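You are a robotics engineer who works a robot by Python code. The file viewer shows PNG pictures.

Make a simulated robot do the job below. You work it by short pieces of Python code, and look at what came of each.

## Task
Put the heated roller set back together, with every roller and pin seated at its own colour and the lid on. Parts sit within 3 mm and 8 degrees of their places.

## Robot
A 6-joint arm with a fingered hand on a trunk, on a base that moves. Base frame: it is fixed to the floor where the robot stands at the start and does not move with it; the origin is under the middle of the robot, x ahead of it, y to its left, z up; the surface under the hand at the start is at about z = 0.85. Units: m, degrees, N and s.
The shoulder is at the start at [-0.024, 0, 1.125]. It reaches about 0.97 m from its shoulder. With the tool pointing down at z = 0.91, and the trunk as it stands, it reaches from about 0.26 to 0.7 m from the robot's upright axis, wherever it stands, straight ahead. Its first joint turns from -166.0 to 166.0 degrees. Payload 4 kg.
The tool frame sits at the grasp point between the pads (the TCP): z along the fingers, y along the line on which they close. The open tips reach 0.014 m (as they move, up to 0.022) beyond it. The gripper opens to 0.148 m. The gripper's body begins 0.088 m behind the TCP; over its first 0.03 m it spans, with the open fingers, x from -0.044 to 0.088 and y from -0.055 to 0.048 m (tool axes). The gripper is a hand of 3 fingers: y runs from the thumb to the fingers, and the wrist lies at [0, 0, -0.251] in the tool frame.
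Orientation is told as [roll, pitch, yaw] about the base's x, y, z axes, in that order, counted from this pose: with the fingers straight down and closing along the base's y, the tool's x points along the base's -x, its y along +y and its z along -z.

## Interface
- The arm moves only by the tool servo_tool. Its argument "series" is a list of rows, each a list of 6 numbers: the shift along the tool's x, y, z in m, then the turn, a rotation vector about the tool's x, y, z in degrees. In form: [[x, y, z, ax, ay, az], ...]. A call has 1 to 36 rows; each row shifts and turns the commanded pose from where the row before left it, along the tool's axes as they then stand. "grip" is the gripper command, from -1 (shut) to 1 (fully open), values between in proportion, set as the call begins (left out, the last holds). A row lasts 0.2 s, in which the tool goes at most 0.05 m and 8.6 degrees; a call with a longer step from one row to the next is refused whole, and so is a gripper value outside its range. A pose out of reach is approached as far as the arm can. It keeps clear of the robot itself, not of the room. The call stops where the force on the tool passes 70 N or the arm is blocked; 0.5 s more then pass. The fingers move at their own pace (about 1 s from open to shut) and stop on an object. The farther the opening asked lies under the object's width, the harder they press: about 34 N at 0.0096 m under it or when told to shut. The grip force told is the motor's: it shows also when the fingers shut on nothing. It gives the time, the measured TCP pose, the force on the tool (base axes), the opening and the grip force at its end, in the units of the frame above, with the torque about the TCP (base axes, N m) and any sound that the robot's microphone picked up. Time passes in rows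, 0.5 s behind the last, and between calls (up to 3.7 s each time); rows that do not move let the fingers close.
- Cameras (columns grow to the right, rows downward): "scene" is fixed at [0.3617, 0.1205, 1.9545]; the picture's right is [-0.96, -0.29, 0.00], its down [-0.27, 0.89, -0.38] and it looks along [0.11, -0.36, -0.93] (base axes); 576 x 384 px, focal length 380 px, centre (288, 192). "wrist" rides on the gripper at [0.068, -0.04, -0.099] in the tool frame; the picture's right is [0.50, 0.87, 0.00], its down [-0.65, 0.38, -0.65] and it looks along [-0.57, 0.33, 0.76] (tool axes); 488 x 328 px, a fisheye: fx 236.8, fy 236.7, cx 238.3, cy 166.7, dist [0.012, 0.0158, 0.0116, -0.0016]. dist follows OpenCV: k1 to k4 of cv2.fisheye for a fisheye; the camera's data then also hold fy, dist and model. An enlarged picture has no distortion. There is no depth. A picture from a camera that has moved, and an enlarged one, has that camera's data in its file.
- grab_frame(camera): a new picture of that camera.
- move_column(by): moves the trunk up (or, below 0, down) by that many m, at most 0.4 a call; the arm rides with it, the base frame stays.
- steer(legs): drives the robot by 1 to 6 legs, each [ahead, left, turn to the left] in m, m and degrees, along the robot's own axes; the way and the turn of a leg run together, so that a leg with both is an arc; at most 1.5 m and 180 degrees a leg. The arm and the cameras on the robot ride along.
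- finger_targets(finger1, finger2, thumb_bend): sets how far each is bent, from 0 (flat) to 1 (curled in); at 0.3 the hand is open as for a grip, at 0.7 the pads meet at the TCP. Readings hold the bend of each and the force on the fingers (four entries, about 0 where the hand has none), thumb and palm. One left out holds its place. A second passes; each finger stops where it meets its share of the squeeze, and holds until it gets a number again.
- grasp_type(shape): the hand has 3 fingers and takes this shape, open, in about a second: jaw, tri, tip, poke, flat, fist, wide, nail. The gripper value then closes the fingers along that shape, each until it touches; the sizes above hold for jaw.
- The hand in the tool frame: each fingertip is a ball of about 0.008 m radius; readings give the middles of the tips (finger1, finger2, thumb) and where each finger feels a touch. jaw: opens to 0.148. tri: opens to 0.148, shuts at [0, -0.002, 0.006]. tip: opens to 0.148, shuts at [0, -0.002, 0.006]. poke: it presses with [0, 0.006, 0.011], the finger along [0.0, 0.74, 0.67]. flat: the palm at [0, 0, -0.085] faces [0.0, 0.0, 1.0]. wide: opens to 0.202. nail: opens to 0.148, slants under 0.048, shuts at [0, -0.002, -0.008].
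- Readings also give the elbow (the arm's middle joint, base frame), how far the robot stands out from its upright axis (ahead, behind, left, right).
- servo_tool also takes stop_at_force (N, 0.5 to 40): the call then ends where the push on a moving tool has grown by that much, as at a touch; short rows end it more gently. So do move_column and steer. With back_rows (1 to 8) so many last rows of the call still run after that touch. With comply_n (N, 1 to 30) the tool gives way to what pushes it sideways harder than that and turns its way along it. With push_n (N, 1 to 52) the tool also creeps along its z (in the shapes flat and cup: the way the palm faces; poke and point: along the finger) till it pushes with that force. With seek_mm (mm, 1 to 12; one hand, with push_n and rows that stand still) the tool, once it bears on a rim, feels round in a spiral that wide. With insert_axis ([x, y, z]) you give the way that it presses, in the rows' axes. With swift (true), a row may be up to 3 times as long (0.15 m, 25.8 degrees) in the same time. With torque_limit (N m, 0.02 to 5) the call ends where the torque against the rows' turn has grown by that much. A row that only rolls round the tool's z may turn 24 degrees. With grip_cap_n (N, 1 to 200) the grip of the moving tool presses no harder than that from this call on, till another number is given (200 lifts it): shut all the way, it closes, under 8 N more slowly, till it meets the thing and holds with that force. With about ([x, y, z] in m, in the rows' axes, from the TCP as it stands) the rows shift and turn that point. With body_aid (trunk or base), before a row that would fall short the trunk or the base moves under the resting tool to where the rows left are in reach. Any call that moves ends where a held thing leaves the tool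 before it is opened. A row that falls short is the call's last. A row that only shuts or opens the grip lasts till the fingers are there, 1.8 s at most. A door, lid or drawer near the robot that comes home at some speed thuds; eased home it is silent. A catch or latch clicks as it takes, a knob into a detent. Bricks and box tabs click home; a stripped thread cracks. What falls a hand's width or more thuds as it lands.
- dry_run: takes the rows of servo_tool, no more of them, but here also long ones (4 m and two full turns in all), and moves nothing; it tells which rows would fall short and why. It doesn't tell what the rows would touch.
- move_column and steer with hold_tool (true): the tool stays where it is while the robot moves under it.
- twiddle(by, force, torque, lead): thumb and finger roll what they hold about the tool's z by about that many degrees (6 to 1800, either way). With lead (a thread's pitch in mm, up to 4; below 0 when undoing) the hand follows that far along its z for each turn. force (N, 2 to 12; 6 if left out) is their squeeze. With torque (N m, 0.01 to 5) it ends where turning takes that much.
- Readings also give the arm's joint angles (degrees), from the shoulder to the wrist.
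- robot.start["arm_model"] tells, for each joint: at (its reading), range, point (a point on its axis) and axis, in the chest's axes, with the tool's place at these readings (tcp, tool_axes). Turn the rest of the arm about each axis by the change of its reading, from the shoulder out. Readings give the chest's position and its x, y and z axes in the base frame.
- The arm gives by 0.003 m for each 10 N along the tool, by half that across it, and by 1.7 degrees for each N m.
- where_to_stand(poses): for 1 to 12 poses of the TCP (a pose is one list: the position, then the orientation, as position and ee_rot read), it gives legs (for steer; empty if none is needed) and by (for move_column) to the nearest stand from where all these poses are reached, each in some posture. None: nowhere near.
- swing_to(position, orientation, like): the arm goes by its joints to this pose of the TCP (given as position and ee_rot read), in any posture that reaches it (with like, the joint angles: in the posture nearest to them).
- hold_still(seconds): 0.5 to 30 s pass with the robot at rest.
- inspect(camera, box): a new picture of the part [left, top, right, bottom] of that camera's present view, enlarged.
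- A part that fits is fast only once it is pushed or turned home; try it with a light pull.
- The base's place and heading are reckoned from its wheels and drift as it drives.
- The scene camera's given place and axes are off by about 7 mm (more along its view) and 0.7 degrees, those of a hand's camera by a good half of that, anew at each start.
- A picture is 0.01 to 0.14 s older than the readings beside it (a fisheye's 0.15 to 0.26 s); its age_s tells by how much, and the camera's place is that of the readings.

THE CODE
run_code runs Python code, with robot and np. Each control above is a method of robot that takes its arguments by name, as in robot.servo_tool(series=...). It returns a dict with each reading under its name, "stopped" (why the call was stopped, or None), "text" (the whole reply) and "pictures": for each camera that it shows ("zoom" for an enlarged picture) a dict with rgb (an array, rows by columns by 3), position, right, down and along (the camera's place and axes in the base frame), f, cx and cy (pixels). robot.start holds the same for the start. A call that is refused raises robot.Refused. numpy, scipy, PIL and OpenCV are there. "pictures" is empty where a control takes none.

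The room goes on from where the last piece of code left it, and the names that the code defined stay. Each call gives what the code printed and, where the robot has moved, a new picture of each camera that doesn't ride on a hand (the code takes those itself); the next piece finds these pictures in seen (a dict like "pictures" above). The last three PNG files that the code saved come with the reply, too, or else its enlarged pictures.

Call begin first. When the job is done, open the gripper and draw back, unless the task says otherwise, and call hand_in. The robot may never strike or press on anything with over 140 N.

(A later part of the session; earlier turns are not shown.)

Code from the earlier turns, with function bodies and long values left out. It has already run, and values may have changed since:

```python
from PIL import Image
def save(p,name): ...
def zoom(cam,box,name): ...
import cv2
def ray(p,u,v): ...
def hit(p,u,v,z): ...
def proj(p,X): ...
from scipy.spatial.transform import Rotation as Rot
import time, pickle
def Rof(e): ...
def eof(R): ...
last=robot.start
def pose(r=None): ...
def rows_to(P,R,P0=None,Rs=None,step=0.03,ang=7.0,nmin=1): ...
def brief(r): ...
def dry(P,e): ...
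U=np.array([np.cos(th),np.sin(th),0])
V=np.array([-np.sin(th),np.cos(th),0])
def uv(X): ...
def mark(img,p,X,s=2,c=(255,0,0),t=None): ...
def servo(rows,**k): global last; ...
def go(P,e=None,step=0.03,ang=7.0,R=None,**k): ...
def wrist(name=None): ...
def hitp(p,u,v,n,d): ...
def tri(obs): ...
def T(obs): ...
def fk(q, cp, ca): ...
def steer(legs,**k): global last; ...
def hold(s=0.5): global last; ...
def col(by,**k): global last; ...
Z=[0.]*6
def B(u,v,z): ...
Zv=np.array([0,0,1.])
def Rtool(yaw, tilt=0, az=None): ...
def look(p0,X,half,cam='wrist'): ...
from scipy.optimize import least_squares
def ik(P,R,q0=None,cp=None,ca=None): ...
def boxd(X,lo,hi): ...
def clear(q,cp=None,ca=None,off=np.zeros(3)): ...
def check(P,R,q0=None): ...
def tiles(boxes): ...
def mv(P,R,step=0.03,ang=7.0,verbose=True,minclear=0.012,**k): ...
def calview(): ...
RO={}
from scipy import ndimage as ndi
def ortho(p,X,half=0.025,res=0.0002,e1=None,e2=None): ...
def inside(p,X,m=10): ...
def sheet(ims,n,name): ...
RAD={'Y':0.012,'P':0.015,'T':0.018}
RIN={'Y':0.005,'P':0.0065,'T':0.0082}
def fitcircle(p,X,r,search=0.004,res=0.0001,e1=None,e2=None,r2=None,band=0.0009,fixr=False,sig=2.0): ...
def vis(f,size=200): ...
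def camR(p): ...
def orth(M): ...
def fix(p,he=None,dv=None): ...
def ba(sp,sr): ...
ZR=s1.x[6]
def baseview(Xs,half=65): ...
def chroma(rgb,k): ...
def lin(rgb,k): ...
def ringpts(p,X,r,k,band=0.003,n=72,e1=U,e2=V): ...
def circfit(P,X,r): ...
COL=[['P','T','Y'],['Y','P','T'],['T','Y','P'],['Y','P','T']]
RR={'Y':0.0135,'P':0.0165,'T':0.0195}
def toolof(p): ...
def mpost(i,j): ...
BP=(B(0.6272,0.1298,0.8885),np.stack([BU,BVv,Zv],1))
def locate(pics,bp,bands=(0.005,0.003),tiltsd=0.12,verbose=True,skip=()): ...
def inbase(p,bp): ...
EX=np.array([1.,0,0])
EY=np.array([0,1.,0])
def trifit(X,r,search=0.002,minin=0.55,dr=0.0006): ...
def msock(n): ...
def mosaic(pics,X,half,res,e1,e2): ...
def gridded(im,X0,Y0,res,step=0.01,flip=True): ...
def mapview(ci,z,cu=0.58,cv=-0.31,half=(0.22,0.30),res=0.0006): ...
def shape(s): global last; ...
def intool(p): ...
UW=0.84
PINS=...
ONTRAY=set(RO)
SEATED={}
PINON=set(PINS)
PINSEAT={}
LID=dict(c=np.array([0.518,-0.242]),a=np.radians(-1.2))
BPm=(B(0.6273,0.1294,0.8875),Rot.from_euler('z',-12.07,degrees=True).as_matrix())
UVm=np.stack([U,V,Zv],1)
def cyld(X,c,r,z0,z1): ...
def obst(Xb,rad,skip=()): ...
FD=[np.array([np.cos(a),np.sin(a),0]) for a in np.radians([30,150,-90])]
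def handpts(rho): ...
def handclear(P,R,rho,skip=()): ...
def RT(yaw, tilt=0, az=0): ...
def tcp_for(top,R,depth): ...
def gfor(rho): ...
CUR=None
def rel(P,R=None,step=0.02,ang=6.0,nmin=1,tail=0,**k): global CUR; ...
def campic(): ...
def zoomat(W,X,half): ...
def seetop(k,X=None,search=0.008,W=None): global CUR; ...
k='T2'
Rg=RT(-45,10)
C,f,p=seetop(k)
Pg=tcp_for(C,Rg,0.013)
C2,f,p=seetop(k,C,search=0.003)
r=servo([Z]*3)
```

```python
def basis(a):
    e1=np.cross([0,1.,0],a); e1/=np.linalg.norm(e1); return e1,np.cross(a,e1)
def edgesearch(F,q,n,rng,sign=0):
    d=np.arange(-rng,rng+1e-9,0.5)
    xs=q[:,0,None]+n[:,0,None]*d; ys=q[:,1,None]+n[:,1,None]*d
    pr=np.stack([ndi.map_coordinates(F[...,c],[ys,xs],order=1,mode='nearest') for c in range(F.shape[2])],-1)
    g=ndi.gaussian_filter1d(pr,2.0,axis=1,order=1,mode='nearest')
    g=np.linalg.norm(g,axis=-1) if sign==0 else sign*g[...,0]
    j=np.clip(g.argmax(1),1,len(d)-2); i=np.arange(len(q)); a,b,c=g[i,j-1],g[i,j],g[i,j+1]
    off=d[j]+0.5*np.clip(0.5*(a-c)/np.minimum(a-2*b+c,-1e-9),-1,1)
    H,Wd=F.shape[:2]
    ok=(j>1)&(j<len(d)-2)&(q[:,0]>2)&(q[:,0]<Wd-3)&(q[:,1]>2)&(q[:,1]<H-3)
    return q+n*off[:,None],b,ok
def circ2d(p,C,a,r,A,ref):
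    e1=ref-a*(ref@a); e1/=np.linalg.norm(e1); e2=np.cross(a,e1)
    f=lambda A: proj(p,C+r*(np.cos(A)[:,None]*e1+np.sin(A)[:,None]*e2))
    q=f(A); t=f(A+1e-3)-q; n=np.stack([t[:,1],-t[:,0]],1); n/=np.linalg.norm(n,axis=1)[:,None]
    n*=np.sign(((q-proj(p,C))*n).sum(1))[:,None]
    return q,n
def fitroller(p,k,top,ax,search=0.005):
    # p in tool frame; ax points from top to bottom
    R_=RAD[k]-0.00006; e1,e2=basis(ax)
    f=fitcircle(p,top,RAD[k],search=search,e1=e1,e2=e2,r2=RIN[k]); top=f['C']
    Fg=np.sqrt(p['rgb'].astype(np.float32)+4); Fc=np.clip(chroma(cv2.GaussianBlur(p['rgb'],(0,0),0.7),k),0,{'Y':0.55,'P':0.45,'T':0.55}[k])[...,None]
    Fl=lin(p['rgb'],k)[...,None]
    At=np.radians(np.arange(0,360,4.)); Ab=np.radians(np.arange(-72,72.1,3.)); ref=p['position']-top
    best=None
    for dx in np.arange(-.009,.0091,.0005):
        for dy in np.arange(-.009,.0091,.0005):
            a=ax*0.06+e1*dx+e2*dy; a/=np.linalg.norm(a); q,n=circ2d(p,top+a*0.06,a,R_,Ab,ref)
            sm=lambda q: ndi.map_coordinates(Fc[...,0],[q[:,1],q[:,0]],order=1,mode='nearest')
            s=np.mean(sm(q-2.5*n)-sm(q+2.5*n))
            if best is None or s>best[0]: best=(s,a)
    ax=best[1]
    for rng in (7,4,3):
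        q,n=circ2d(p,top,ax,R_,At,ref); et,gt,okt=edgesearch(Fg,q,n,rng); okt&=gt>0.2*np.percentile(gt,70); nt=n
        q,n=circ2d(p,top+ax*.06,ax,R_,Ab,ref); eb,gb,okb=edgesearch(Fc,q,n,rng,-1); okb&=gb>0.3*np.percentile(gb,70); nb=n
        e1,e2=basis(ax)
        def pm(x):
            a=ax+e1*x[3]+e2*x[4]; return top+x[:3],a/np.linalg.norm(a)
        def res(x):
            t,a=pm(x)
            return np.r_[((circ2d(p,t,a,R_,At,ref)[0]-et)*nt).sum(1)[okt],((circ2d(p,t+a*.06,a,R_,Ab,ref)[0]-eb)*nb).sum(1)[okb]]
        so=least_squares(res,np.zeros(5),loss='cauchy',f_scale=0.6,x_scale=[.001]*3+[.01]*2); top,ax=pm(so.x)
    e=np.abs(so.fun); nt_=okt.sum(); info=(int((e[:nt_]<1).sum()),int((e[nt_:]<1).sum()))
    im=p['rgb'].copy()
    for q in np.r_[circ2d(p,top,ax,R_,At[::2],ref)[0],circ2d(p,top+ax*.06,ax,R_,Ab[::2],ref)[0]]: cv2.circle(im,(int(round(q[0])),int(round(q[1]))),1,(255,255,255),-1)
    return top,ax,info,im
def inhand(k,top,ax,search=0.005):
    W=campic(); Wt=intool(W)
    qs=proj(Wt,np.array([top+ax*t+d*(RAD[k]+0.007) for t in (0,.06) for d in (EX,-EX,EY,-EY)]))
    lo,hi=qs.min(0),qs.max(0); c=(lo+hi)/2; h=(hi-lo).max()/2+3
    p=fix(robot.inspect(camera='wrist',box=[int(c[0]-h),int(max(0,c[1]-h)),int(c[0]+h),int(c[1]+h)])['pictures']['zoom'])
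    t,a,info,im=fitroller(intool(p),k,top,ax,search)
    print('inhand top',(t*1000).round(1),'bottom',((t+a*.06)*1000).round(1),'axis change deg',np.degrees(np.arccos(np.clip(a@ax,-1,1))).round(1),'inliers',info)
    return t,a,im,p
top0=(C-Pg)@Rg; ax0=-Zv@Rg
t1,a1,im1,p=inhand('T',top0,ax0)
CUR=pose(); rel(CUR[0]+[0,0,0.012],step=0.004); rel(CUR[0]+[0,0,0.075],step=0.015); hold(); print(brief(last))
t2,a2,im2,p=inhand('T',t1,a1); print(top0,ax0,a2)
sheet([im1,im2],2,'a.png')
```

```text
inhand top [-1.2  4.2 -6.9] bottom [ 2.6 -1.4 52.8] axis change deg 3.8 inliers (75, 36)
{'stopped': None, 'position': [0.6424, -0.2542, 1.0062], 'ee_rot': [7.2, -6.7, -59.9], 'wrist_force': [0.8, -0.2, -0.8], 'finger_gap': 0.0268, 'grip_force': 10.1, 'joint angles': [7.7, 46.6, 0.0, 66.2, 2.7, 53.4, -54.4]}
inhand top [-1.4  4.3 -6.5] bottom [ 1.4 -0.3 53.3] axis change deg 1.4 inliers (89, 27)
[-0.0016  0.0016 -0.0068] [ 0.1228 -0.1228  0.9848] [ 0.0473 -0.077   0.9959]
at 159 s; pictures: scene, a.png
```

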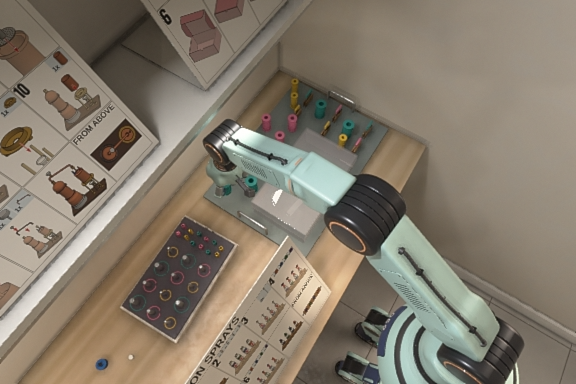

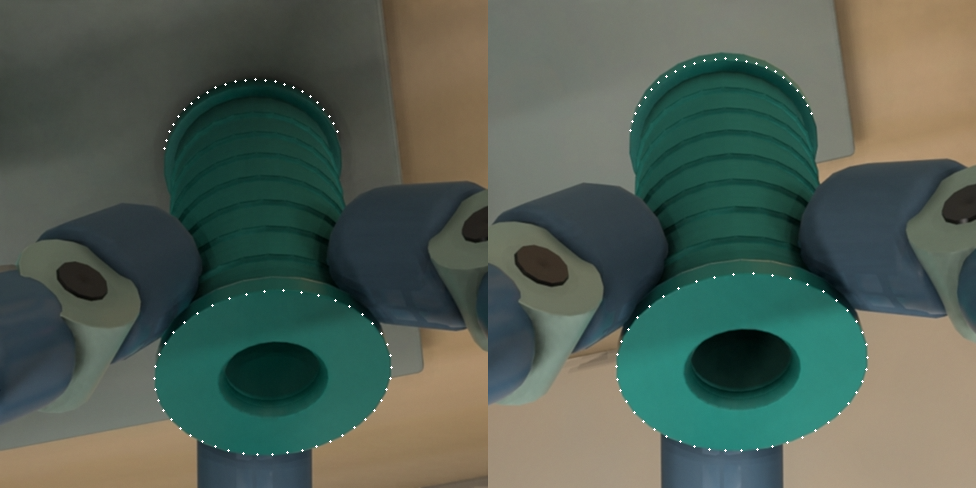

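```python
def gradimgs(p,sig=1.5):
    f=np.sqrt(p['rgb'].astype(np.float32)+4)
    return [np.stack([ndi.gaussian_filter(f[...,i],sig,order=o) for i in range(3)],-1) for o in ((0,1),(1,0))]
def gradat(G,q,n):
    H,Wd=G[0].shape[:2]; x=np.clip(np.round(q[:,0]).astype(int),0,Wd-1);y=np.clip(np.round(q[:,1]).astype(int),0,H-1)
    return np.linalg.norm(G[0][y,x]*n[:,:1]+G[1][y,x]*n[:,1:],axis=1)
FL=0.003
def fitroller(pt,pb,k,top,ax,search=0.005,bs=0.009):
    R_=RAD[k]-0.00008; e1,e2=basis(ax)
    f=fitcircle(pt,top,RAD[k],search=search,e1=e1,e2=e2,r2=RIN[k]); top=f['C']
    Ft=np.sqrt(pt['rgb'].astype(np.float32)+4); Fb=np.sqrt(pb['rgb'].astype(np.float32)+4)
    Fc=np.clip(chroma(cv2.GaussianBlur(pb['rgb'],(0,0),1.0),k),0,0.4)
    G=gradimgs(pb,2.0)
    At=np.radians(np.arange(0,360,4.)); Ab=np.radians(np.arange(-66,66.1,3.)); Au=np.radians(np.arange(-90,90.1,4.)); ref=pt['position']-top
    sm=lambda q: ndi.map_coordinates(Fc,[q[:,1],q[:,0]],order=1,mode='nearest')
    def score(a):
        q,n=circ2d(pb,top+a*0.06,a,R_,Ab,ref); q2,n2=circ2d(pb,top+a*(0.06-FL),a,R_,Au,ref)
        return np.sqrt(gradat(G,q,n)).mean()+0.7*np.sqrt(gradat(G,q2,n2)).mean()+1.5*np.mean(sm(q2-5*n2)[6:-6])-1.5*np.mean(sm(q+5*n))-0.8*np.sqrt(gradat(G,q+8*n,n)).mean()
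    c=np.zeros(2)
    for rg,st in ((bs,.0005),(.0006,.0001)):
        cand=[(c[0]+dx,c[1]+dy) for dx in np.arange(-rg,rg+1e-9,st) for dy in np.arange(-rg,rg+1e-9,st)]
        aa=[ax*0.06+e1*d[0]+e2*d[1] for d in cand]; aa=[a/np.linalg.norm(a) for a in aa]
        j=int(np.argmax([score(a) for a in aa])); c=np.array(cand[j]); ab=aa[j]
    ax=ab
    for rng in (8,4,3):
        q,nt=circ2d(pt,top,ax,R_,At,ref); et,gt,okt=edgesearch(Ft,q,nt,rng); okt&=gt>0.2*np.percentile(gt,70)
        q,nb=circ2d(pb,top+ax*.06,ax,R_,Ab,ref); eb,gb,okb=edgesearch(Fb,q,nb,3.5); okb&=gb>0.25*np.percentile(gb,70)
        q,nu=circ2d(pb,top+ax*(.06-FL),ax,R_,Au,ref); eu,gu,oku=edgesearch(Fb,q,nu,3.5); oku&=gu>0.25*np.percentile(gu,70)
        e1,e2=basis(ax)
        def pm(x):
            a=ax+e1*x[3]+e2*x[4]; return top+x[:3],a/np.linalg.norm(a)
        def res(x):
            t,a=pm(x)
            return np.r_[((circ2d(pt,t,a,R_,At,ref)[0]-et)*nt).sum(1)[okt],((circ2d(pb,t+a*.06,a,R_,Ab,ref)[0]-eb)*nb).sum(1)[okb],((circ2d(pb,t+a*(.06-FL),a,R_,Au,ref)[0]-eu)*nu).sum(1)[oku]]
        so=least_squares(res,np.zeros(5),loss='cauchy',f_scale=0.8,x_scale=[.001]*3+[.01]*2); top,ax=pm(so.x)
    e=np.abs(so.fun)<1.3; n1=okt.sum(); n2=n1+okb.sum(); info=(int(e[:n1].sum()),int(e[n1:n2].sum()),int(e[n2:].sum()))
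    i1=pt['rgb'].copy(); i2=pb['rgb'].copy()
    for q in circ2d(pt,top,ax,R_,At[::2],ref)[0]: cv2.circle(i1,(int(round(q[0])),int(round(q[1]))),1,(255,255,255),-1)
    for q in np.r_[circ2d(pb,top+ax*.06,ax,R_,Ab[::3],ref)[0],circ2d(pb,top+ax*(.06-FL),ax,R_,Au[::3],ref)[0]]: cv2.circle(i2,(int(round(q[0])),int(round(q[1]))),1,(255,255,255),-1)
    return top,ax,info,[i1,i2]
def inhand(k,top,ax,search=0.005,bs=0.009):
    W=campic(); Pt,Rt=toolof(W); ps=[]
    for X,m in ((top,search+0.004),(top+ax*.06,bs+0.003)):
        Xb=Pt+Rt@X; ps.append(intool(zoomat(W,Xb,max(30,int((RAD[k]+m)/np.linalg.norm(Xb-W['position'])*237)))))
    t,a,info,ims=fitroller(ps[0],ps[1],k,top,ax,search,bs)
    print('inhand top',(t*1000).round(1),'bottom',((t+a*.06)*1000).round(1),'axis change deg',np.degrees(np.arccos(np.clip(a@ax,-1,1))).round(1),'rel tilt',np.degrees(np.arccos(a[2])).round(1),'inliers',info)
    return t,a,ims
t=time.time(); t2,a2,ims=inhand('T',t1,a1); print(time.time()-t); sheet(ims,2,'a.png')
```

```text
inhand top [-1.  4. -7.] bottom [ 2.6 -0.9 52.7] axis change deg 0.7 rel tilt 5.8 inliers (83, 39, 19)
7.1722564697265625
at 159 s; pictures: a.png
```

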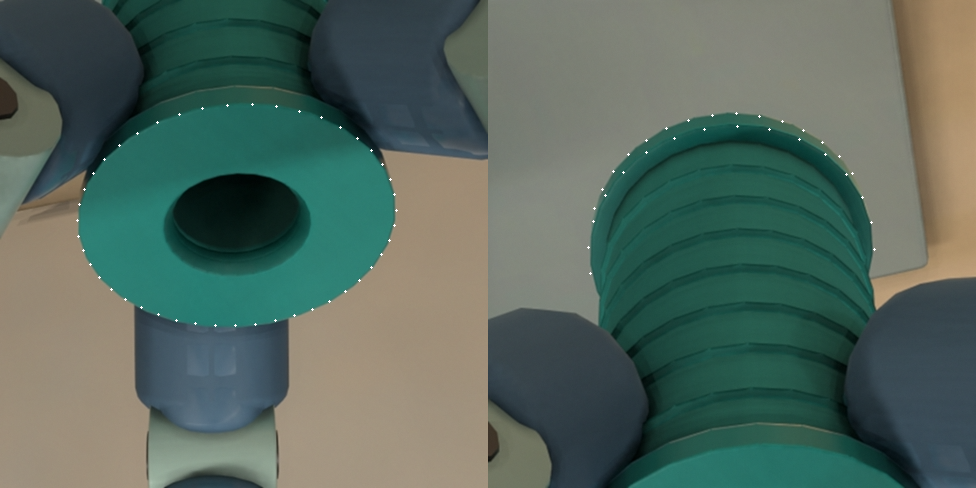

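```python
HELD=dict(k='T',name='T2',top=t2,ax=a2); ONTRAY.discard('T2')
def robuv():
    x,y,h=last['robot x, y, heading']; return uv(np.array([x,y,0]))[:2],h
def walk(v,umargin=0.004,head=-15.0):
    (u0,v0),h=robuv(); u=0.0125+0.016*v-umargin+UOFF
    d=(u-u0)*U+(v-v0)*V; a=np.radians(h)
    legs=[[float(d[0]*np.cos(a)+d[1]*np.sin(a)),float(-d[0]*np.sin(a)+d[1]*np.cos(a)),0.0]]
    if abs(h-head)>1.5: legs.append([0,0,head-h])
    steer(legs); print('robot',robuv())
UOFF=0.0
rel(CUR[0]+[0,0,0.02]); walk(0.24); hold()
W=campic(); Image.fromarray(cv2.resize(W['rgb'],None,fx=2,fy=2,interpolation=cv2.INTER_CUBIC)).save('a.png'); print(brief(last))
```

```text
steer [[0.0009080895199786304, 0.239489500772362, 0.0]] None [0.0762, 0.2214, -15.0] dt 2.7 [0.7011, -0.0329, 1.027] [7.2, -6.8, -59.9]
robot (array([0.0179, 0.2335]), -15.0)
{'stopped': None, 'position': [0.7013, -0.0324, 1.027], 'ee_rot': [7.2, -6.8, -59.9], 'wrist_force': [0.4, -0.4, -1.3], 'finger_gap': 0.0265, 'grip_force': 9.8, 'joint angles': [7.8, 45.2, 0.0, 65.4, 2.6, 55.6, -54.3]}
at 163 s; pictures: scene, a.png
```

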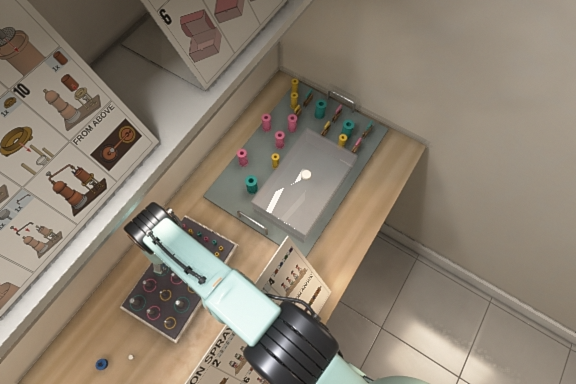

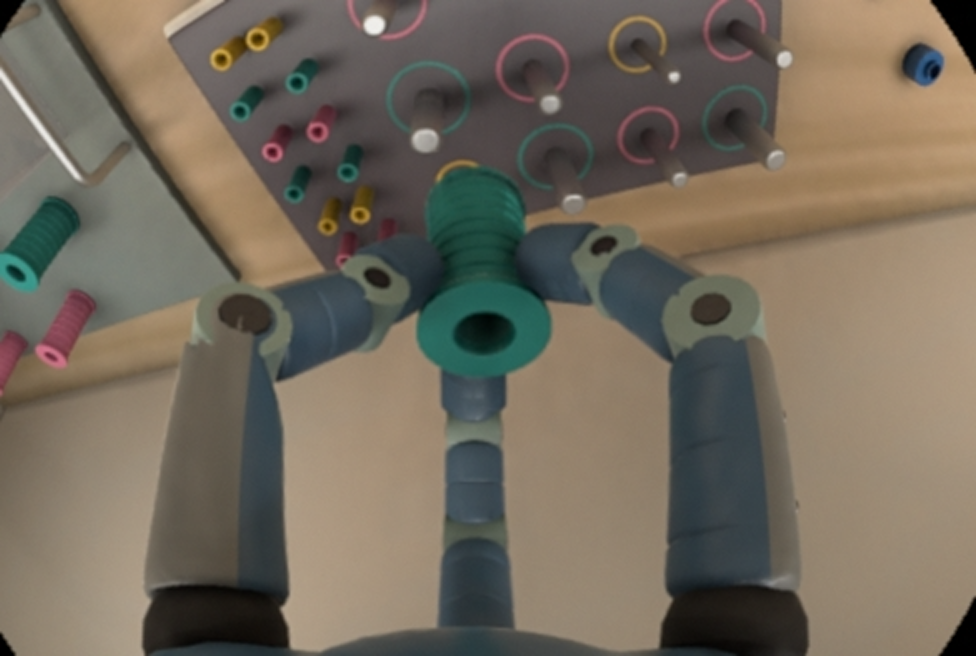

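```python
OFF=np.zeros(3)   # believed frame minus map frame, near the place last seen
def coarse(pics,bp,rg=0.014):
    O,M=bp; A=np.linspace(0,2*np.pi,36,endpoint=False); D=np.cos(A)[:,None]*M[:,0]+np.sin(A)[:,None]*M[:,1]
    s=np.arange(-rg,rg+1e-9,0.0007); SH_=s[None,:,None]*M[:,0]+s[:,None,None]*M[:,1]; tot=0
    for p in pics:
        L={k:np.clip(lin(cv2.GaussianBlur(p['rgb'],(0,0),1.2),k),0,45) for k in 'YPT'}
        for i in range(4):
            for j in range(3):
                X=O+M@mpost(i,j);k=COL[i][j]
                if not inside(p,X,0): continue
                v=[]
                for dr in (0,0.0025,-0.0025):
                    q=proj(p,X+SH_[:,:,None,:]+D*(RR[k]+dr)); v.append(ndi.map_coordinates(L[k],[q[...,1],q[...,0]],order=1))
                tot=tot+np.clip(v[0]-np.maximum(v[1],v[2]),0,25).sum(-1)
    iy,ix=np.unravel_index(np.argmax(tot),tot.shape)
    return O+SH_[iy,ix],M
def seebase(boxes=None,rg=0.014,verbose=True):
    global BP,CUR,OFF
    W=campic(); 
    boxes=boxes or [[130,0,260,130],[220,0,350,130]]
    ps=[fix(t) for t in tiles(boxes)]
    bp=coarse(ps,(BP[0],Rot.from_euler('z',np.arctan2(BP[1][1,0],BP[1][0,0])).as_matrix()),rg)
    BP=locate(ps,bp,bands=(0.004,0.003),verbose=verbose); CUR=toolof(W)
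    c=np.array([.053,.06,0]); OFF=(BP[0]+BP[1]@c)-(BPm[0]+BPm[1]@c); OFF[2]=0
    return ps
ps=seebase(); print(OFF@UVm)
_clear=clear
def clear(q,cp=None,ca=None,off=None): return _clear(q,cp,ca,-OFF@UVm)
def upright(ax,psi):
    # tool orientation that holds ax straight down; psi = nominal yaw in the counter's frame
    Rn=RT(psi); a=Rn@ax; v=np.cross(a,-Zv); s=np.linalg.norm(v)
    return Rot.from_rotvec(v/max(s,1e-9)*np.arcsin(min(s,1))).as_matrix()@Rn
def reachof(P,R):
    C=np.array(last['chest axes']).T; sh=np.array(last['chest position'])+C@np.array([0.03,0,0])
    return np.linalg.norm(P-R[:,2]*0.251-sh)
def planplace(ij,show=True):
    h=HELD; out=[]; X=BP[0]+BP[1]@mpost(*ij); bot=h['top']+h['ax']*.06
    for psi in range(-210,70,10):
        R=upright(h['ax'],psi); P=X+Zv*0.002-R@bot
        c,w=handclear(P-OFF,R,RAD[h['k']]+0.011,skip=(ij,)); out.append((psi,c,reachof(P+Zv*0.06,R),w))
    if show: print(' | '.join(f'{o[0]}: {o[1]*1000:.0f} {o[2]:.3f}' for o in out))
    return out
planplace((3,2))
print(max(np.linalg.norm(fk([0,0,0,q4,0,0,0],[0,0,0],np.eye(3))[0][5]-[.03,0,0]) for q4 in range(2,60)),[(q4,np.linalg.norm(fk([0,0,0,q4,0,0,0],[0,0,0],np.eye(3))[0][5]-[.03,0,0]).round(3)) for q4 in range(10,70,10)])
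```

```text
locate [0.6277 0.1297 0.8865] yaw -12.08 tilt [ 0.09 -0.04] n 530 / 541 rings 9 rms 0.034
[0.0004 0.0003 0.    ]
-210: 1 0.750 | -200: 4 0.748 | -190: 9 0.745 | -180: 14 0.741 | -170: 18 0.737 | -160: 22 0.733 | -150: 20 0.728 | -140: 16 0.723 | -130: 13 0.718 | -120: 11 0.713 | -110: 10 0.709 | -100: 6 0.705 | -90: 4 0.701 | -80: 4 0.698 | -70: 7 0.696 | -60: 12 0.695 | -50: 17 0.695 | -40: 21 0.695 | -30: 15 0.697 | -20: 10 0.699 | -10: 6 0.702 | 0: 4 0.706 | 10: 4 0.710 | 20: 7 0.715 | 30: 9 0.720 | 40: 10 0.725 | 50: 13 0.730 | 60: 17 0.734
0.7241112839936612 [(10, np.float64(0.724)), (20, np.float64(0.722)), (30, np.float64(0.715)), (40, np.float64(0.703)), (50, np.float64(0.685)), (60, np.float64(0.662))]
at 163 s; pictures: 334_zoom.png, 335_zoom.png
```

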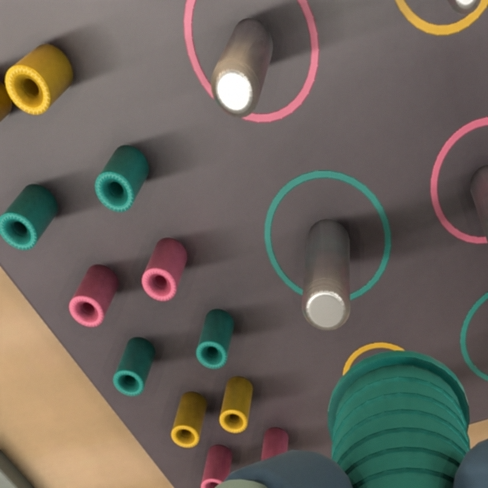

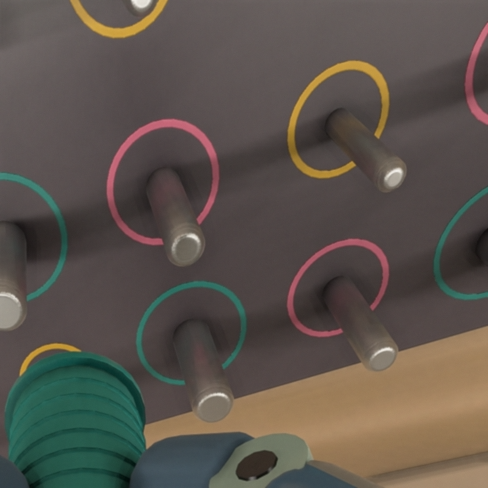

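```python
def aimerr(Xm):
    # where the held roller's bottom is, against the point Xm of the base (base's own axes)
    h=HELD; b=CUR[0]+CUR[1]@(h['top']+h['ax']*.06); e=(b-BP[0])@BP[1]-Xm; a=(CUR[1]@h['ax'])@BP[1]
    return e,np.degrees(a[:2])
ij=(3,2); psi=-40
R=upright(HELD['ax'],psi); bot=HELD['top']+HELD['ax']*.06
def above(ij,hgt,R): return BP[0]+BP[1]@(mpost(*ij)+[0,0,hgt])-R@(HELD['top']+HELD['ax']*.06)
print(check(above(ij,0.07,R),R))
rel(above(ij,0.07,R),R); rel(above(ij,0.053,R),R,step=0.006); hold()
BOX=[[150,0,270,120],[210,0,330,120]]
for it in range(3):
    ps=seebase(BOX,rg=0.006); e,a=aimerr(mpost(*ij)); print('err mm',e*1000,'lean',a,last['joint angles'])
    if it<2: rel(above(ij,0.053,R),R,nmin=2); hold()
sheet([p['rgb'] for p in ps],2,'a.png')
```

```text
(array([ -4.6492,  57.4323,   0.    ,  43.8941,   0.614 ,  68.8501, -45.8267]), np.float64(0.0), {'shelf': 0.029, 'side': 0.699, 'back': 0.071, 'card': 0.118})
locate [0.6277 0.1294 0.8878] yaw -12.02 tilt [ 0.02 -0.07] n 369 / 380 rings 5 rms 0.039
err mm [-0.1053 -0.358  52.9497] lean [-0.0562  0.2131] [-4.5, 58.1, 0.0, 45.1, 0.9, 67.0, -45.9]
locate [0.6278 0.1287 0.8887] yaw -12.05 tilt [-0.02  0.02] n 378 / 387 rings 5 rms 0.042
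err mm [ 0.615  -0.2276 52.6889] lean [ 0.202  -0.2367] [-4.7, 58.0, 0.0, 45.3, 0.4, 66.6, -46.1]
locate [0.6289 0.1288 0.8887] yaw -12.07 tilt [-0.02 -0.03] n 373 / 383 rings 5 rms 0.042
err mm [ 0.1258 -0.4935 53.2289] lean [ 0.205 -0.221] [-4.7, 57.8, 0.0, 45.6, 0.4, 66.6, -45.6]
at 169 s; pictures: scene, a.png
```

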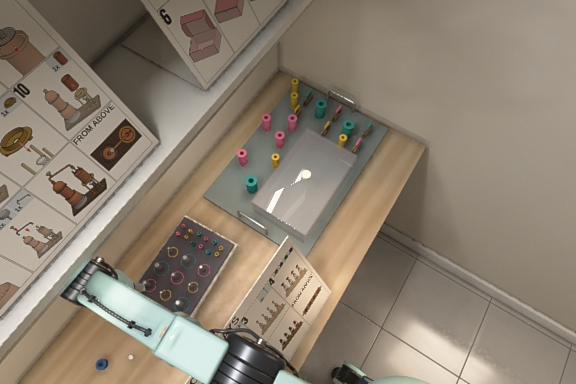

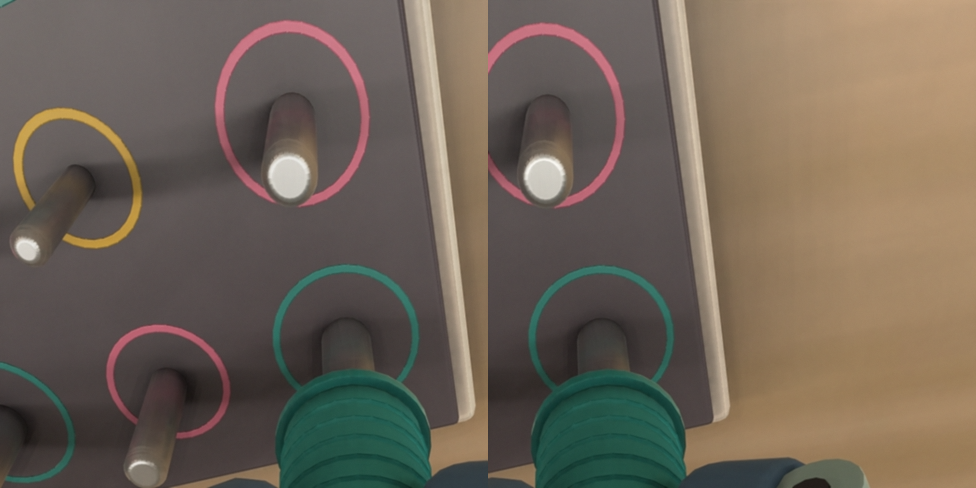

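```python
def down(d,step=0.003,f=5,**k):
    return rel(CUR[0]-BP[1][:,2]*d,step=step,stop_at_force=f,**k)
r=down(0.018,0.002); hold(); print(brief(r),last.get('wrist_force'))
ps=seebase(BOX[:1],rg=0.004); e,a=aimerr(mpost(*ij)); print('err mm',e*1000,'lean',a)
if not r['stopped']:
    r=down(e[2]-0.004); hold(); print(brief(r),last.get('wrist_force'))
    ps=seebase(BOX[:1],rg=0.004); e,a=aimerr(mpost(*ij)); print('err mm',e*1000,'lean',a)
t,a,ims=inhand('T',HELD['top'],HELD['ax'],0.003,0.003)
sheet([ps[0]['rgb']]+ims,3,'a.png')
```

```text
{'stopped': None, 'position': [0.7744, 0.0991, 0.9755], 'ee_rot': [4.6, -3.8, -54.9], 'wrist_force': [0.0, -0.9, 0.3], 'finger_gap': 0.027, 'grip_force': 10.2, 'joint angles': [-4.7, 58.9, 0.0, 46.5, 0.4, 64.5, -45.5]} [-0.6, 0.3, -1.0]
locate [0.6279 0.1294 0.8871] yaw -12.11 tilt [-0.08 -0.05] n 232 / 234 rings 5 rms 0.032
err mm [-0.0267  0.3882 34.2789] lean [ 0.1232 -0.2656]
{'stopped': None, 'position': [0.7741, 0.099, 0.9449], 'ee_rot': [4.6, -3.8, -54.9], 'wrist_force': [-0.3, -1.5, -0.6], 'finger_gap': 0.0269, 'grip_force': 9.5, 'joint angles': [-4.8, 60.6, 0.0, 47.9, 0.3, 61.5, -45.5]} [0.5, -1.3, 0.3]
locate [0.6282 0.1293 0.8872] yaw -12.03 tilt [ 0.06 -0.04] n 162 / 163 rings 4 rms 0.033
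err mm [-1.1124  1.0097  5.1921] lean [-0.0637  0.1923]
inhand top [-1.3  3.8 -7.1] bottom [ 2.1 -0.8 52.6] axis change deg 0.4 rel tilt 5.5 inliers (73, 37, 26)
at 175 s; pictures: scene, a.png
```

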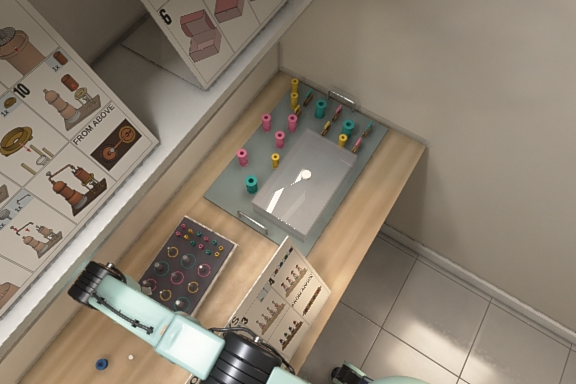

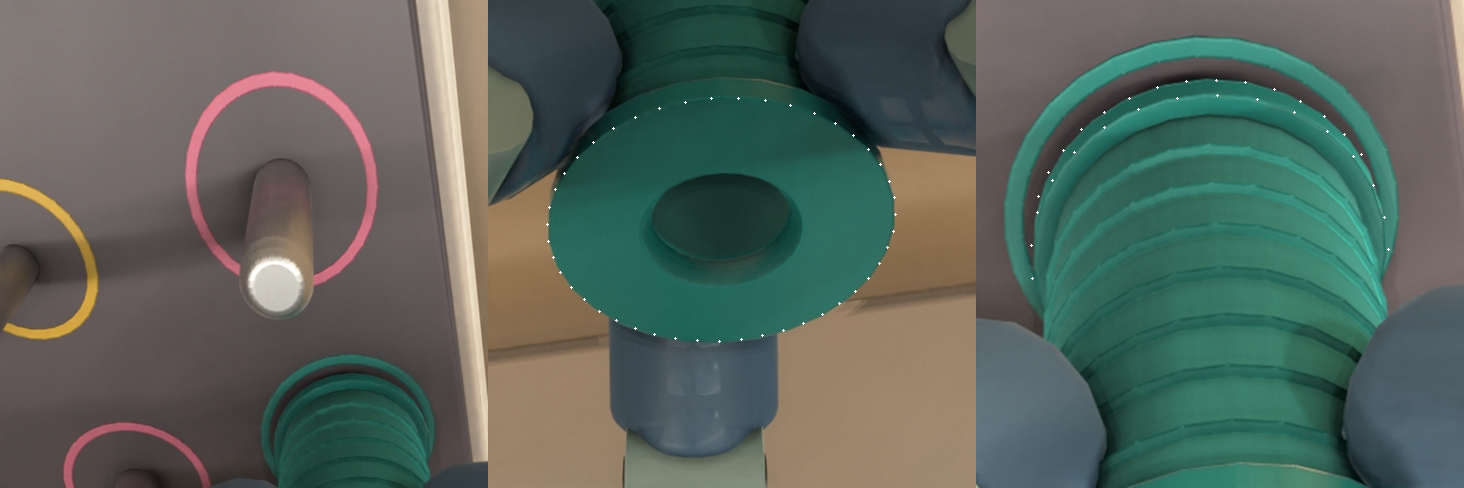

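```python
r=down(0.008,0.0015,f=4); print(brief(r)); hold(); print(last['wrist_force'])
ps=seebase(BOX[:1],rg=0.004); e,a=aimerr(mpost(*ij)); print('err mm',e*1000,'lean',a)
r=servo([Z]*3,grip=gfor(RAD['T']+0.013)); print(brief(r))
rel(CUR[0]+[0,0,0.02],step=0.005); rel(CUR[0]+[0,0,0.03]); hold()
SEATED[ij]='T2'
def checkseat(ij):
    k=COL[ij[0]][ij[1]]; W=campic(); X=BP[0]+BP[1]@(mpost(*ij)+[0,0,0.06]); ps=[]
    for Y,m in ((X,0.008),(X-Zv*.06,0.008)):
        ps.append(inbase(zoomat(W,Y,max(30,int((RAD[k]+m)/np.linalg.norm(Y-W['position'])*237))),BP))
    f=fitcircle(ps[0],mpost(*ij)+[0,0,0.06],RAD[k],search=0.004,r2=RIN[k])
    print('seat',ij,'top off mm',((f['C']-mpost(*ij))*1000).round(1),'r',round(f['r']*1000,2),'inl',round(f['inl'],2))
    return [ps[0]['rgb'],ps[1]['rgb']]
ps=seebase(BOX[:1],rg=0.004); sheet(checkseat(ij),2,'a.png')
```

```text
STOPPED stopped in row 6: the force on the tool changed by as much as was asked; the commanded pose now lies on the row's line, as far along as the tool got
{'stopped': "stopped in row 6: the force on the tool changed by as much as was asked; the commanded pose now lies on the row's line, as far along as the tool got", 'position': [0.773, 0.0983, 0.943], 'ee_rot': [4.7, -3.3, -55.0], 'wrist_force': [0.5, -0.5, 0.3], 'finger_gap': 0.0267, 'grip_force': 9.8, 'joint angles': [-4.6, 61.0, 0.0, 47.8, 0.9, 61.4, -45.9]}
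[0.7, 0.0, 1.2]
locate [0.6284 0.129  0.8878] yaw -11.99 tilt [ 0.02 -0.04] n 132 / 132 rings 3 rms 0.032
err mm [-1.6295  0.6492  1.7809] lean [-0.0589  0.0941]
{'stopped': None, 'position': [0.773, 0.0984, 0.9428], 'ee_rot': [4.7, -3.3, -55.0], 'wrist_force': [0.2, -0.2, 0.4], 'finger_gap': 0.0468, 'grip_force': 0.0, 'joint angles': [-4.6, 61.0, 0.0, 47.8, 0.9, 61.4, -45.9]}
locate [0.6272 0.1299 0.8883] yaw -12.16 tilt [-0.01 -0.05] n 212 / 215 rings 4 rms 0.035
seat (3, 2) top off mm [ 0.7  0.3 60. ] r 18.12 inl 0.86
at 181 s; pictures: scene, a.png
```

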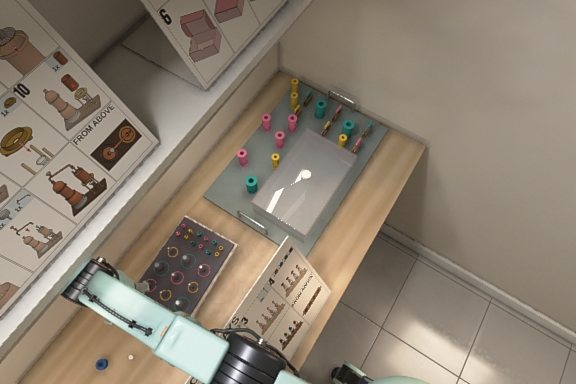

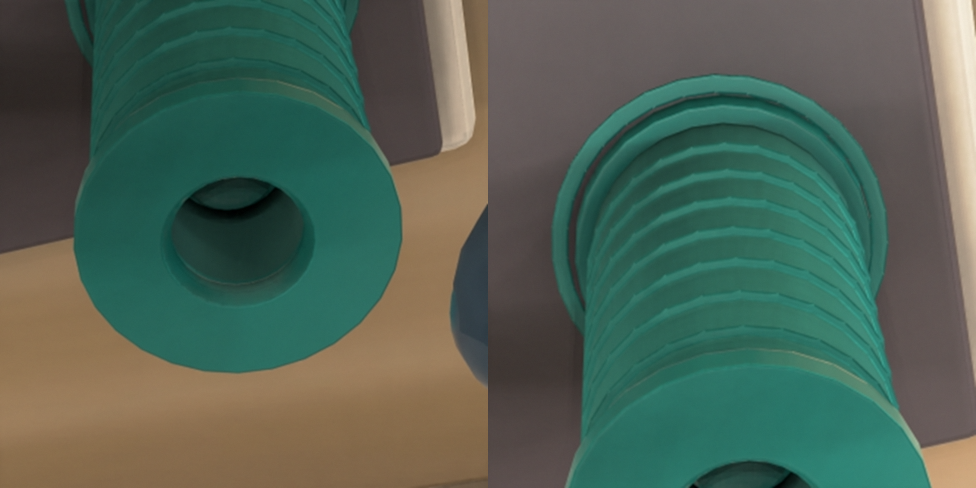

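```python
LR=0.061
import inspect as _i
def fitroller(pt,pb,k,top,ax,search=0.005,bs=0.009):
    R_=RAD[k]-0.00008; e1,e2=basis(ax)
    f=fitcircle(pt,top,RAD[k],search=search,e1=e1,e2=e2,r2=RIN[k]); top=f['C']
    Ft=np.sqrt(pt['rgb'].astype(np.float32)+4); Fb=np.sqrt(pb['rgb'].astype(np.float32)+4)
    Fc=np.clip(chroma(cv2.GaussianBlur(pb['rgb'],(0,0),1.0),k),0,0.4)
    G=gradimgs(pb,2.0)
    At=np.radians(np.arange(0,360,4.)); Ab=np.radians(np.arange(-66,66.1,3.)); Au=np.radians(np.arange(-90,90.1,4.)); ref=pt['position']-top
    sm=lambda q: ndi.map_coordinates(Fc,[q[:,1],q[:,0]],order=1,mode='nearest')
    def score(a):
        q,n=circ2d(pb,top+a*LR,a,R_,Ab,ref); q2,n2=circ2d(pb,top+a*(LR-FL),a,R_,Au,ref)
        return np.sqrt(gradat(G,q,n)).mean()+0.7*np.sqrt(gradat(G,q2,n2)).mean()+1.5*np.mean(sm(q2-5*n2)[6:-6])-1.5*np.mean(sm(q+5*n))-0.8*np.sqrt(gradat(G,q+8*n,n)).mean()
    c=np.zeros(2)
    for rg,st in ((bs,.0005),(.0006,.0001)):
        cand=[(c[0]+dx,c[1]+dy) for dx in np.arange(-rg,rg+1e-9,st) for dy in np.arange(-rg,rg+1e-9,st)]
        aa=[ax*LR+e1*d[0]+e2*d[1] for d in cand]; aa=[a/np.linalg.norm(a) for a in aa]
        j=int(np.argmax([score(a) for a in aa])); c=np.array(cand[j]); ab=aa[j]
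    ax=ab
    for rng in (8,4,3):
        q,nt=circ2d(pt,top,ax,R_,At,ref); et,gt,okt=edgesearch(Ft,q,nt,rng); okt&=gt>0.2*np.percentile(gt,70)
        q,nb=circ2d(pb,top+ax*LR,ax,R_,Ab,ref); eb,gb,okb=edgesearch(Fb,q,nb,3.5); okb&=gb>0.25*np.percentile(gb,70)
        q,nu=circ2d(pb,top+ax*(LR-FL),ax,R_,Au,ref); eu,gu,oku=edgesearch(Fb,q,nu,3.5); oku&=gu>0.25*np.percentile(gu,70)
        e1,e2=basis(ax)
        def pm(x):
            a=ax+e1*x[3]+e2*x[4]; return top+x[:3],a/np.linalg.norm(a)
        def res(x):
            t,a=pm(x)
            return np.r_[((circ2d(pt,t,a,R_,At,ref)[0]-et)*nt).sum(1)[okt],((circ2d(pb,t+a*LR,a,R_,Ab,ref)[0]-eb)*nb).sum(1)[okb],((circ2d(pb,t+a*(LR-FL),a,R_,Au,ref)[0]-eu)*nu).sum(1)[oku]]
        so=least_squares(res,np.zeros(5),loss='cauchy',f_scale=0.8,x_scale=[.001]*3+[.01]*2); top,ax=pm(so.x)
    e=np.abs(so.fun)<1.3; n1=okt.sum(); n2=n1+okb.sum(); info=(int(e[:n1].sum()),int(e[n1:n2].sum()),int(e[n2:].sum()))
    i1=pt['rgb'].copy(); i2=pb['rgb'].copy()
    for q in circ2d(pt,top,ax,R_,At[::2],ref)[0]: cv2.circle(i1,(int(round(q[0])),int(round(q[1]))),1,(255,255,255),-1)
    for q in np.r_[circ2d(pb,top+ax*LR,ax,R_,Ab[::3],ref)[0],circ2d(pb,top+ax*(LR-FL),ax,R_,Au[::3],ref)[0]]: cv2.circle(i2,(int(round(q[0])),int(round(q[1]))),1,(255,255,255),-1)
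    return top,ax,info,[i1,i2]
def inhand(k,top,ax,search=0.005,bs=0.009):
    W=campic(); Pt,Rt=toolof(W); ps=[]
    for X,m in ((top,search+0.004),(top+ax*LR,bs+0.003)):
        Xb=Pt+Rt@X; ps.append(intool(zoomat(W,Xb,max(30,int((RAD[k]+m)/np.linalg.norm(Xb-W['position'])*237)))))
    t,a,info,ims=fitroller(ps[0],ps[1],k,top,ax,search,bs)
    print('inhand top',(t*1000).round(1),'bottom',((t+a*LR)*1000).round(1),'axis change deg',np.degrees(np.arccos(np.clip(a@ax,-1,1))).round(1),'rel tilt',np.degrees(np.arccos(a[2])).round(1),'inliers',info)
    return t,a,ims
def hbot(): return HELD['top']+HELD['ax']*LR
def above(ij,hgt,R): return BP[0]+BP[1]@(mpost(*ij)+[0,0,hgt])-R@hbot()
def aimerr(Xm):
    b=CUR[0]+CUR[1]@hbot(); e=(b-BP[0])@BP[1]-Xm; a=(CUR[1]@HELD['ax'])@BP[1]
    return e,np.degrees(a[:2])
def shoulder_at(v): return B(0.006+0.016*v-0.003,v,1.168)
def planpick(k,ij,vs,tilts=(0,8,12,16,20),top=6,depth=0.012):
    out=[]; kk=k[0]; X=BPm[0]+BPm[1]@mpost(*ij); shp=shoulder_at(min(uv(X)[1],0.27))
    for tilt in tilts:
        for az in ([0] if tilt==0 else range(-180,180,30)):
            for yaw in range(-210,61,10):
                R=RT(yaw,tilt,az); P=tcp_for(RO[k],R,depth)
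                re=np.linalg.norm(P+Zv*0.09-R[:,2]*.251-shoulder_at(vs))
                if re>0.706: continue
                c,w=handclear(P,R,RAD[kk]+0.014,skip=(k,))
                if c<0.0: continue
                ax=-Zv@R; tp=(RO[k]-P)@R; best=(-1,0,0)
                for psi in range(-200,61,10):
                    R2=upright(ax,psi); P2=X+Zv*LR-R2@tp
                    if np.linalg.norm(P2+Zv*0.07-R2[:,2]*.251-shp)>0.698: continue
                    c2=handclear(P2,R2,RAD[kk]+0.011,skip=(ij,))[0]
                    if c2>best[0]: best=(c2,psi)
                    if c2>0.012: break
                out.append((min(c,0.014)+0.5*min(best[0],0.012)-tilt*0.0003-abs(yaw+50)*0.00001,dict(yaw=yaw,tilt=tilt,az=az,c=round(c*1000),w=w,reach=round(float(re),3),cplace=round(best[0]*1000))))
    out.sort(key=lambda o:-o[0])
    for o in out[:top]: print(k,o[1])
    return out
t=time.time()
planpick('P4',(2,2),-0.2,tilts=(12,)); print(time.time()-t)
```

```text
P4 {'yaw': -50, 'tilt': 12, 'az': 30, 'c': 28, 'w': 'Y1', 'reach': 0.693, 'cplace': 13}
P4 {'yaw': -40, 'tilt': 12, 'az': -30, 'c': 29, 'w': 'T1', 'reach': 0.692, 'cplace': 12}
P4 {'yaw': -60, 'tilt': 12, 'az': 30, 'c': 24, 'w': 'Y1', 'reach': 0.693, 'cplace': 12}
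P4 {'yaw': -40, 'tilt': 12, 'az': 30, 'c': 34, 'w': 'tray', 'reach': 0.693, 'cplace': 13}
P4 {'yaw': -60, 'tilt': 12, 'az': 0, 'c': 26, 'w': 'Y1', 'reach': 0.685, 'cplace': 12}
P4 {'yaw': -30, 'tilt': 12, 'az': -30, 'c': 22, 'w': 'T1', 'reach': 0.692, 'cplace': 13}
2.761685609817505
at 181 s; pictures: none, as the robot has not moved
```

```python
def yaw_now():
    R=pose()[1]; z=R[:,2]; v=np.cross(z,-Zv); s=np.linalg.norm(v)
    Ru=Rot.from_rotvec(v/max(s,1e-9)*np.arcsin(min(s,1))).as_matrix()@R
    y=eof(Ru)[2]+14.6
    j=last['joint angles']; guess=-j[0]-j[6]-90
    return y+360*round((guess-y)/360)
def turn_to(P,R,psi,**k):
    # go to P,R turning the way that keeps the last joint in range
    y=yaw_now()
    if abs(psi-y)>150:
        P0=pose()[0]; mv((P0+P)/2*[1,1,0]+Zv*max(P0[2],P[2]),RT((psi+y)/2,0),**k)
    return mv(P,R,**k)
def travel(z=1.035,u=0.655):
    P,R=pose()
    if P[2]<z-0.003:
        try: mv(np.r_[P[:2],z],R)
        except RuntimeError: mv(np.r_[P[:2],z]-U*0.015,R)
    (ur,vr),h=robuv(); mv(B(u+ur-0.01,vr,z),R)
def pick(k,yaw,tilt=0,az=0,depth=0.0125,gap=0.007,cap=10,lift=0.085):
    global OFF,HELD,CUR
    kk=k[0]; Rg=RT(yaw,tilt,az); X=RO[k]+OFF; Pg=tcp_for(X,Rg,depth)
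    servo([Z],grip=gfor(RAD[kk]+0.008+gap))
    turn_to(Pg+[0,0,0.10],Rg,yaw); mv(Pg+[0,0,0.05],Rg); hold()
    C,f,p=seetop(k,X,search=0.009)
    if f['inl']<0.6: save(p,'a.png'); raise RuntimeError('poor fit')
    OFF=(C-RO[k])*[1,1,0]; Pg=tcp_for(C,Rg,depth)
    rel(Pg+[0,0,0.024],Rg,step=0.012); hold(); C,f,p=seetop(k,C,search=0.004); Pg=tcp_for(C,Rg,depth)
    rel(Pg+[0,0,0.020],None,step=0.012)
    r=rel(Pg,None,step=0.005,stop_at_force=4); hold()
    if r['stopped']: raise RuntimeError('touched on the way down')
    for it in range(2):
        C,f,p=seetop(k,C,search=0.004); Pg=tcp_for(C,CUR[1],depth); d=Pg-CUR[0]; print('grasp error mm',(d@UVm*1000).round(1))
        if np.linalg.norm(d[:2])<0.0009 and abs(d[2])<0.002: break
        rel(Pg,None,nmin=2); hold()
    top0=(C-CUR[0])@CUR[1]; ax0=-Zv@CUR[1]
    servo([Z]*2,grip=-1,grip_cap_n=cap); r=servo([Z]*2); print('gap',r['finger_gap'],r['finger forces'],r['fingertips'])
    rel(CUR[0]+[0,0,0.012],step=0.004); rel(CUR[0]+[0,0,lift-0.012],step=0.015); hold(); ONTRAY.discard(k)
    t,a,ims=inhand(kk,top0,ax0); HELD=dict(k=kk,name=k,top=t,ax=a)
    return ims
travel(); walk(-0.2)
ims=pick('P4',-50,12,0); sheet(ims,2,'a.png')
```

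```text
steer [[-0.009623835344296172, -0.4338517742911086, 0.0]] None [-0.0507, -0.1972, -15.4] dt 4.4 [0.5699, -0.3673, 1.0382] [4.5, -3.4, -55.7]
robot (array([ 0.0006, -0.2036]), -15.4)
seetop P4 off [-2.1 -0.5  0. ] r 14.81 inl 0.93 dz by size -2.0
seetop P4 off [-0.3  1.6  0. ] r 14.98 inl 0.84 dz by size -0.4
seetop P4 off [-0.7 -0.8  0. ] r 14.95 inl 0.79 dz by size -0.5
grasp error mm [-1.6  0.8 -1.1]
seetop P4 off [2.6 0.2 0. ] r 15.3 inl 0.89 dz by size 1.3
grasp error mm [ 1.3 -0.4 -1. ]
gap 0.0228 [6.0, 5.3, 0.1, 0.1, 6.0, 0.0] [[0.0173, 0.0105, 0.0038], [-0.0141, 0.0075, 0.0052], [0.0003, -0.0192, 0.0055]]
inhand top [ 0.9  0.6 -9.1] bottom [ 6.4 -6.  51.3] axis change deg 3.8 rel tilt 8.1 inliers (79, 45, 28)
at 202 s; pictures: scene, a.png
```

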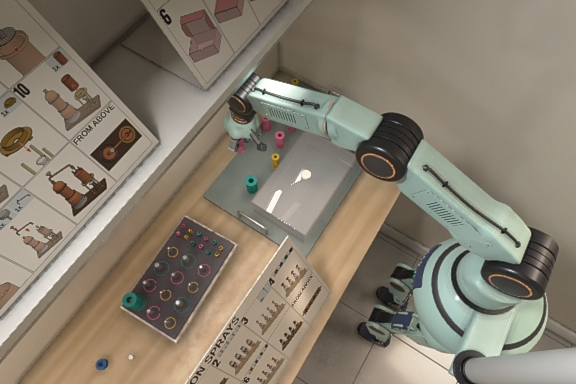

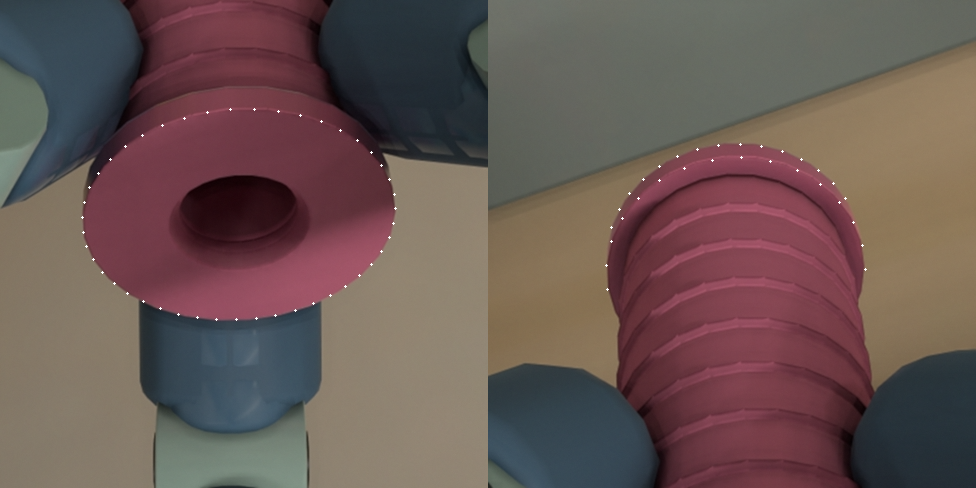

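```python
def seetop(k,X=None,search=0.008,W=None):
    global CUR
    W=W or campic(); X=RO[k] if X is None else X; R_=RAD[k[0]]
    half=int((R_+search+0.005)/np.linalg.norm(X-W['position'])*237)
    p=zoomat(W,X,max(half,28)); f=fitcircle(p,X,R_,search=search,r2=RIN[k[0]])
    CUR=toolof(p)
    s=(R_-0.00005)/f['r']; Cs=p['position']+(f['C']-p['position'])*s
    Cz=hit(p,*f['px'],ZR); C=0.75*Cs+0.25*Cz
    print('seetop',k,'off',((C-X)@UVm*1000).round(1),'inl',round(f['inl'],2),'z by size',Cs[2].round(4))
    return C,f,p
def boxes_for(Xs,W,half=60):
    out=[]
    for X in Xs:
        q=proj(W,X); x=int(np.clip(q[0],half+60,428-half)); y=int(np.clip(q[1],half,200-half)); out.append([x-half,y-half,x+half,y+half])
    return out
def ringbox(ij):
    # a view that holds the target ring and, as far as may be, its neighbours
    W=campic(); X=BP[0]+BP[1]@mpost(*ij); q=proj(W,X); qc=proj(W,BP[0]+BP[1]@np.array([.053,.07,0]))
    d=np.clip(qc-q,-25,25); x=int(q[0]+d[0]); y=int(np.clip(q[1]-20,60,140))
    return [[x-62,max(0,y-62),x+62,max(0,y-62)+124]]
def place(ij,psi=None,vs=None,tol=0.0007,maxreach=0.703):
    global CUR,HELD,BP
    k=HELD['k']; assert COL[ij[0]][ij[1]]==k and ij not in SEATED
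    Xm=BPm[0]+BPm[1]@mpost(*ij)
    travel(); vs=min(uv(Xm)[1],0.27) if vs is None else vs
    if abs(robuv()[0][1]-vs)>0.03: walk(vs)
    hold()
    t,a,ims=inhand(k,HELD['top'],HELD['ax'],0.003,0.004); HELD.update(top=t,ax=a)
    BP=(BPm[0]+OFF,BPm[1])
    if psi is None:
        o=[x for x in planplace(ij,False) if x[2]<maxreach]
        psi,c,re,w=max(o,key=lambda x:min(x[1],0.013)-abs(x[0]+50)*0.00002-max(0,x[2]-0.69)*0.1); print('psi',psi,'clear',round(c*1000,1),w,'reach',round(re,3))
    R=upright(HELD['ax'],psi)
    turn_to(above(ij,0.082,R),R,psi); hold()
    ps=seebase([[130,0,260,130],[220,0,350,130]])
    rel(above(ij,0.07,R),R); rel(above(ij,0.053,R),R,step=0.006); hold()
    bx=ringbox(ij)
    for it in range(5):
        ps=seebase(bx,rg=0.005,verbose=False); e,a=aimerr(mpost(*ij)); print('err mm',(e*1000).round(1),'lean',a.round(1))
        if np.linalg.norm(e[:2])<tol and np.abs(a).max()<0.9: break
        Rn=R if np.abs(a).max()>0.7 else CUR[1]
        rel(above(ij,0.053,Rn),Rn,nmin=2); hold()
    else: raise RuntimeError('aim does not settle')
    return finish(ij,e,bx)
def finish(ij,e,bx):
    global CUR
    k=HELD['k']
    r=down(e[2]-0.033,0.002); hold()
    ps=seebase(bx,rg=0.005,verbose=False); e,a=aimerr(mpost(*ij)); print('on post: err',(e*1000).round(1),'lean',a.round(1),last['wrist_force'])
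    if r['stopped']: save(ps[0],'a.png'); raise RuntimeError('stopped on entering')
    # lowest height at which the fingers stay clear
    hs=0.0
    while hs<0.02 and handclear(above(ij,hs,CUR[1])-OFF,CUR[1],RAD[k]+0.011,skip=(ij,))[0]<0.003: hs+=0.002
    cor=-(e*[1,1,0])*0.5; 
    r=rel(CUR[0]+BP[1]@(cor+[0,0,-(e[2]-hs+(0.001 if hs==0 else 0))]),step=0.003,stop_at_force=4); hold()
    ps=seebase(bx,rg=0.005,verbose=False); e,a=aimerr(mpost(*ij)); print('down: err',(e*1000).round(1),'hs',hs,last['wrist_force'])
    if e[2]>hs+0.005: save(ps[0],'a.png'); raise RuntimeError('not down')
    servo([Z]*3,grip=gfor(RAD[k]+0.012))
    rel(CUR[0]+[0,0,0.022],step=0.005); rel(CUR[0]+[0,0,0.025]); hold()
    SEATED[ij]=HELD['name']
    seebase(bx,rg=0.005); return checkseat(ij)
ims=place((2,2)); sheet(ims,2,'a.png')
```

```text
steer [[0.005420128335855173, 0.4439972126113085, 0.0]] None [0.0691, 0.224, -14.2] dt 4.4 [0.6946, 0.0797, 1.0346] [9.0, -7.8, -64.2]
robot (array([0.0104, 0.2342]), -14.2)
inhand top [ 0.3  0.7 -8.9] bottom [ 7.1 -6.2 51.3] axis change deg 1.3 rel tilt 9.1 inliers (79, 45, 28)
psi -10 clear 9.8 (1, 2) reach 0.698
locate [0.6245 0.1329 0.8874] yaw -11.95 tilt [-0.05 -0.15] n 398 / 403 rings 6 rms 0.03
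err mm [-1.7  0.2 52.1] lean [-0.1  0.2]
err mm [ 0.3  0.6 53.9] lean [-0.2  0.2]
on post: err [ 1.3  1.  32.4] lean [-0.2  0.2] [-0.7, 0.2, 0.1]
down: err [-0.3 -0.6  0.9] hs 0.0 [0.2, 0.4, 2.6]
locate [0.625  0.1315 0.8866] yaw -11.77 tilt [ 0.09 -0.01] n 147 / 149 rings 4 rms 0.041
seat (2, 2) top off mm [ 1.7  0.1 60. ] r 15.24 inl 0.88
at 225 s; pictures: scene, a.png
```

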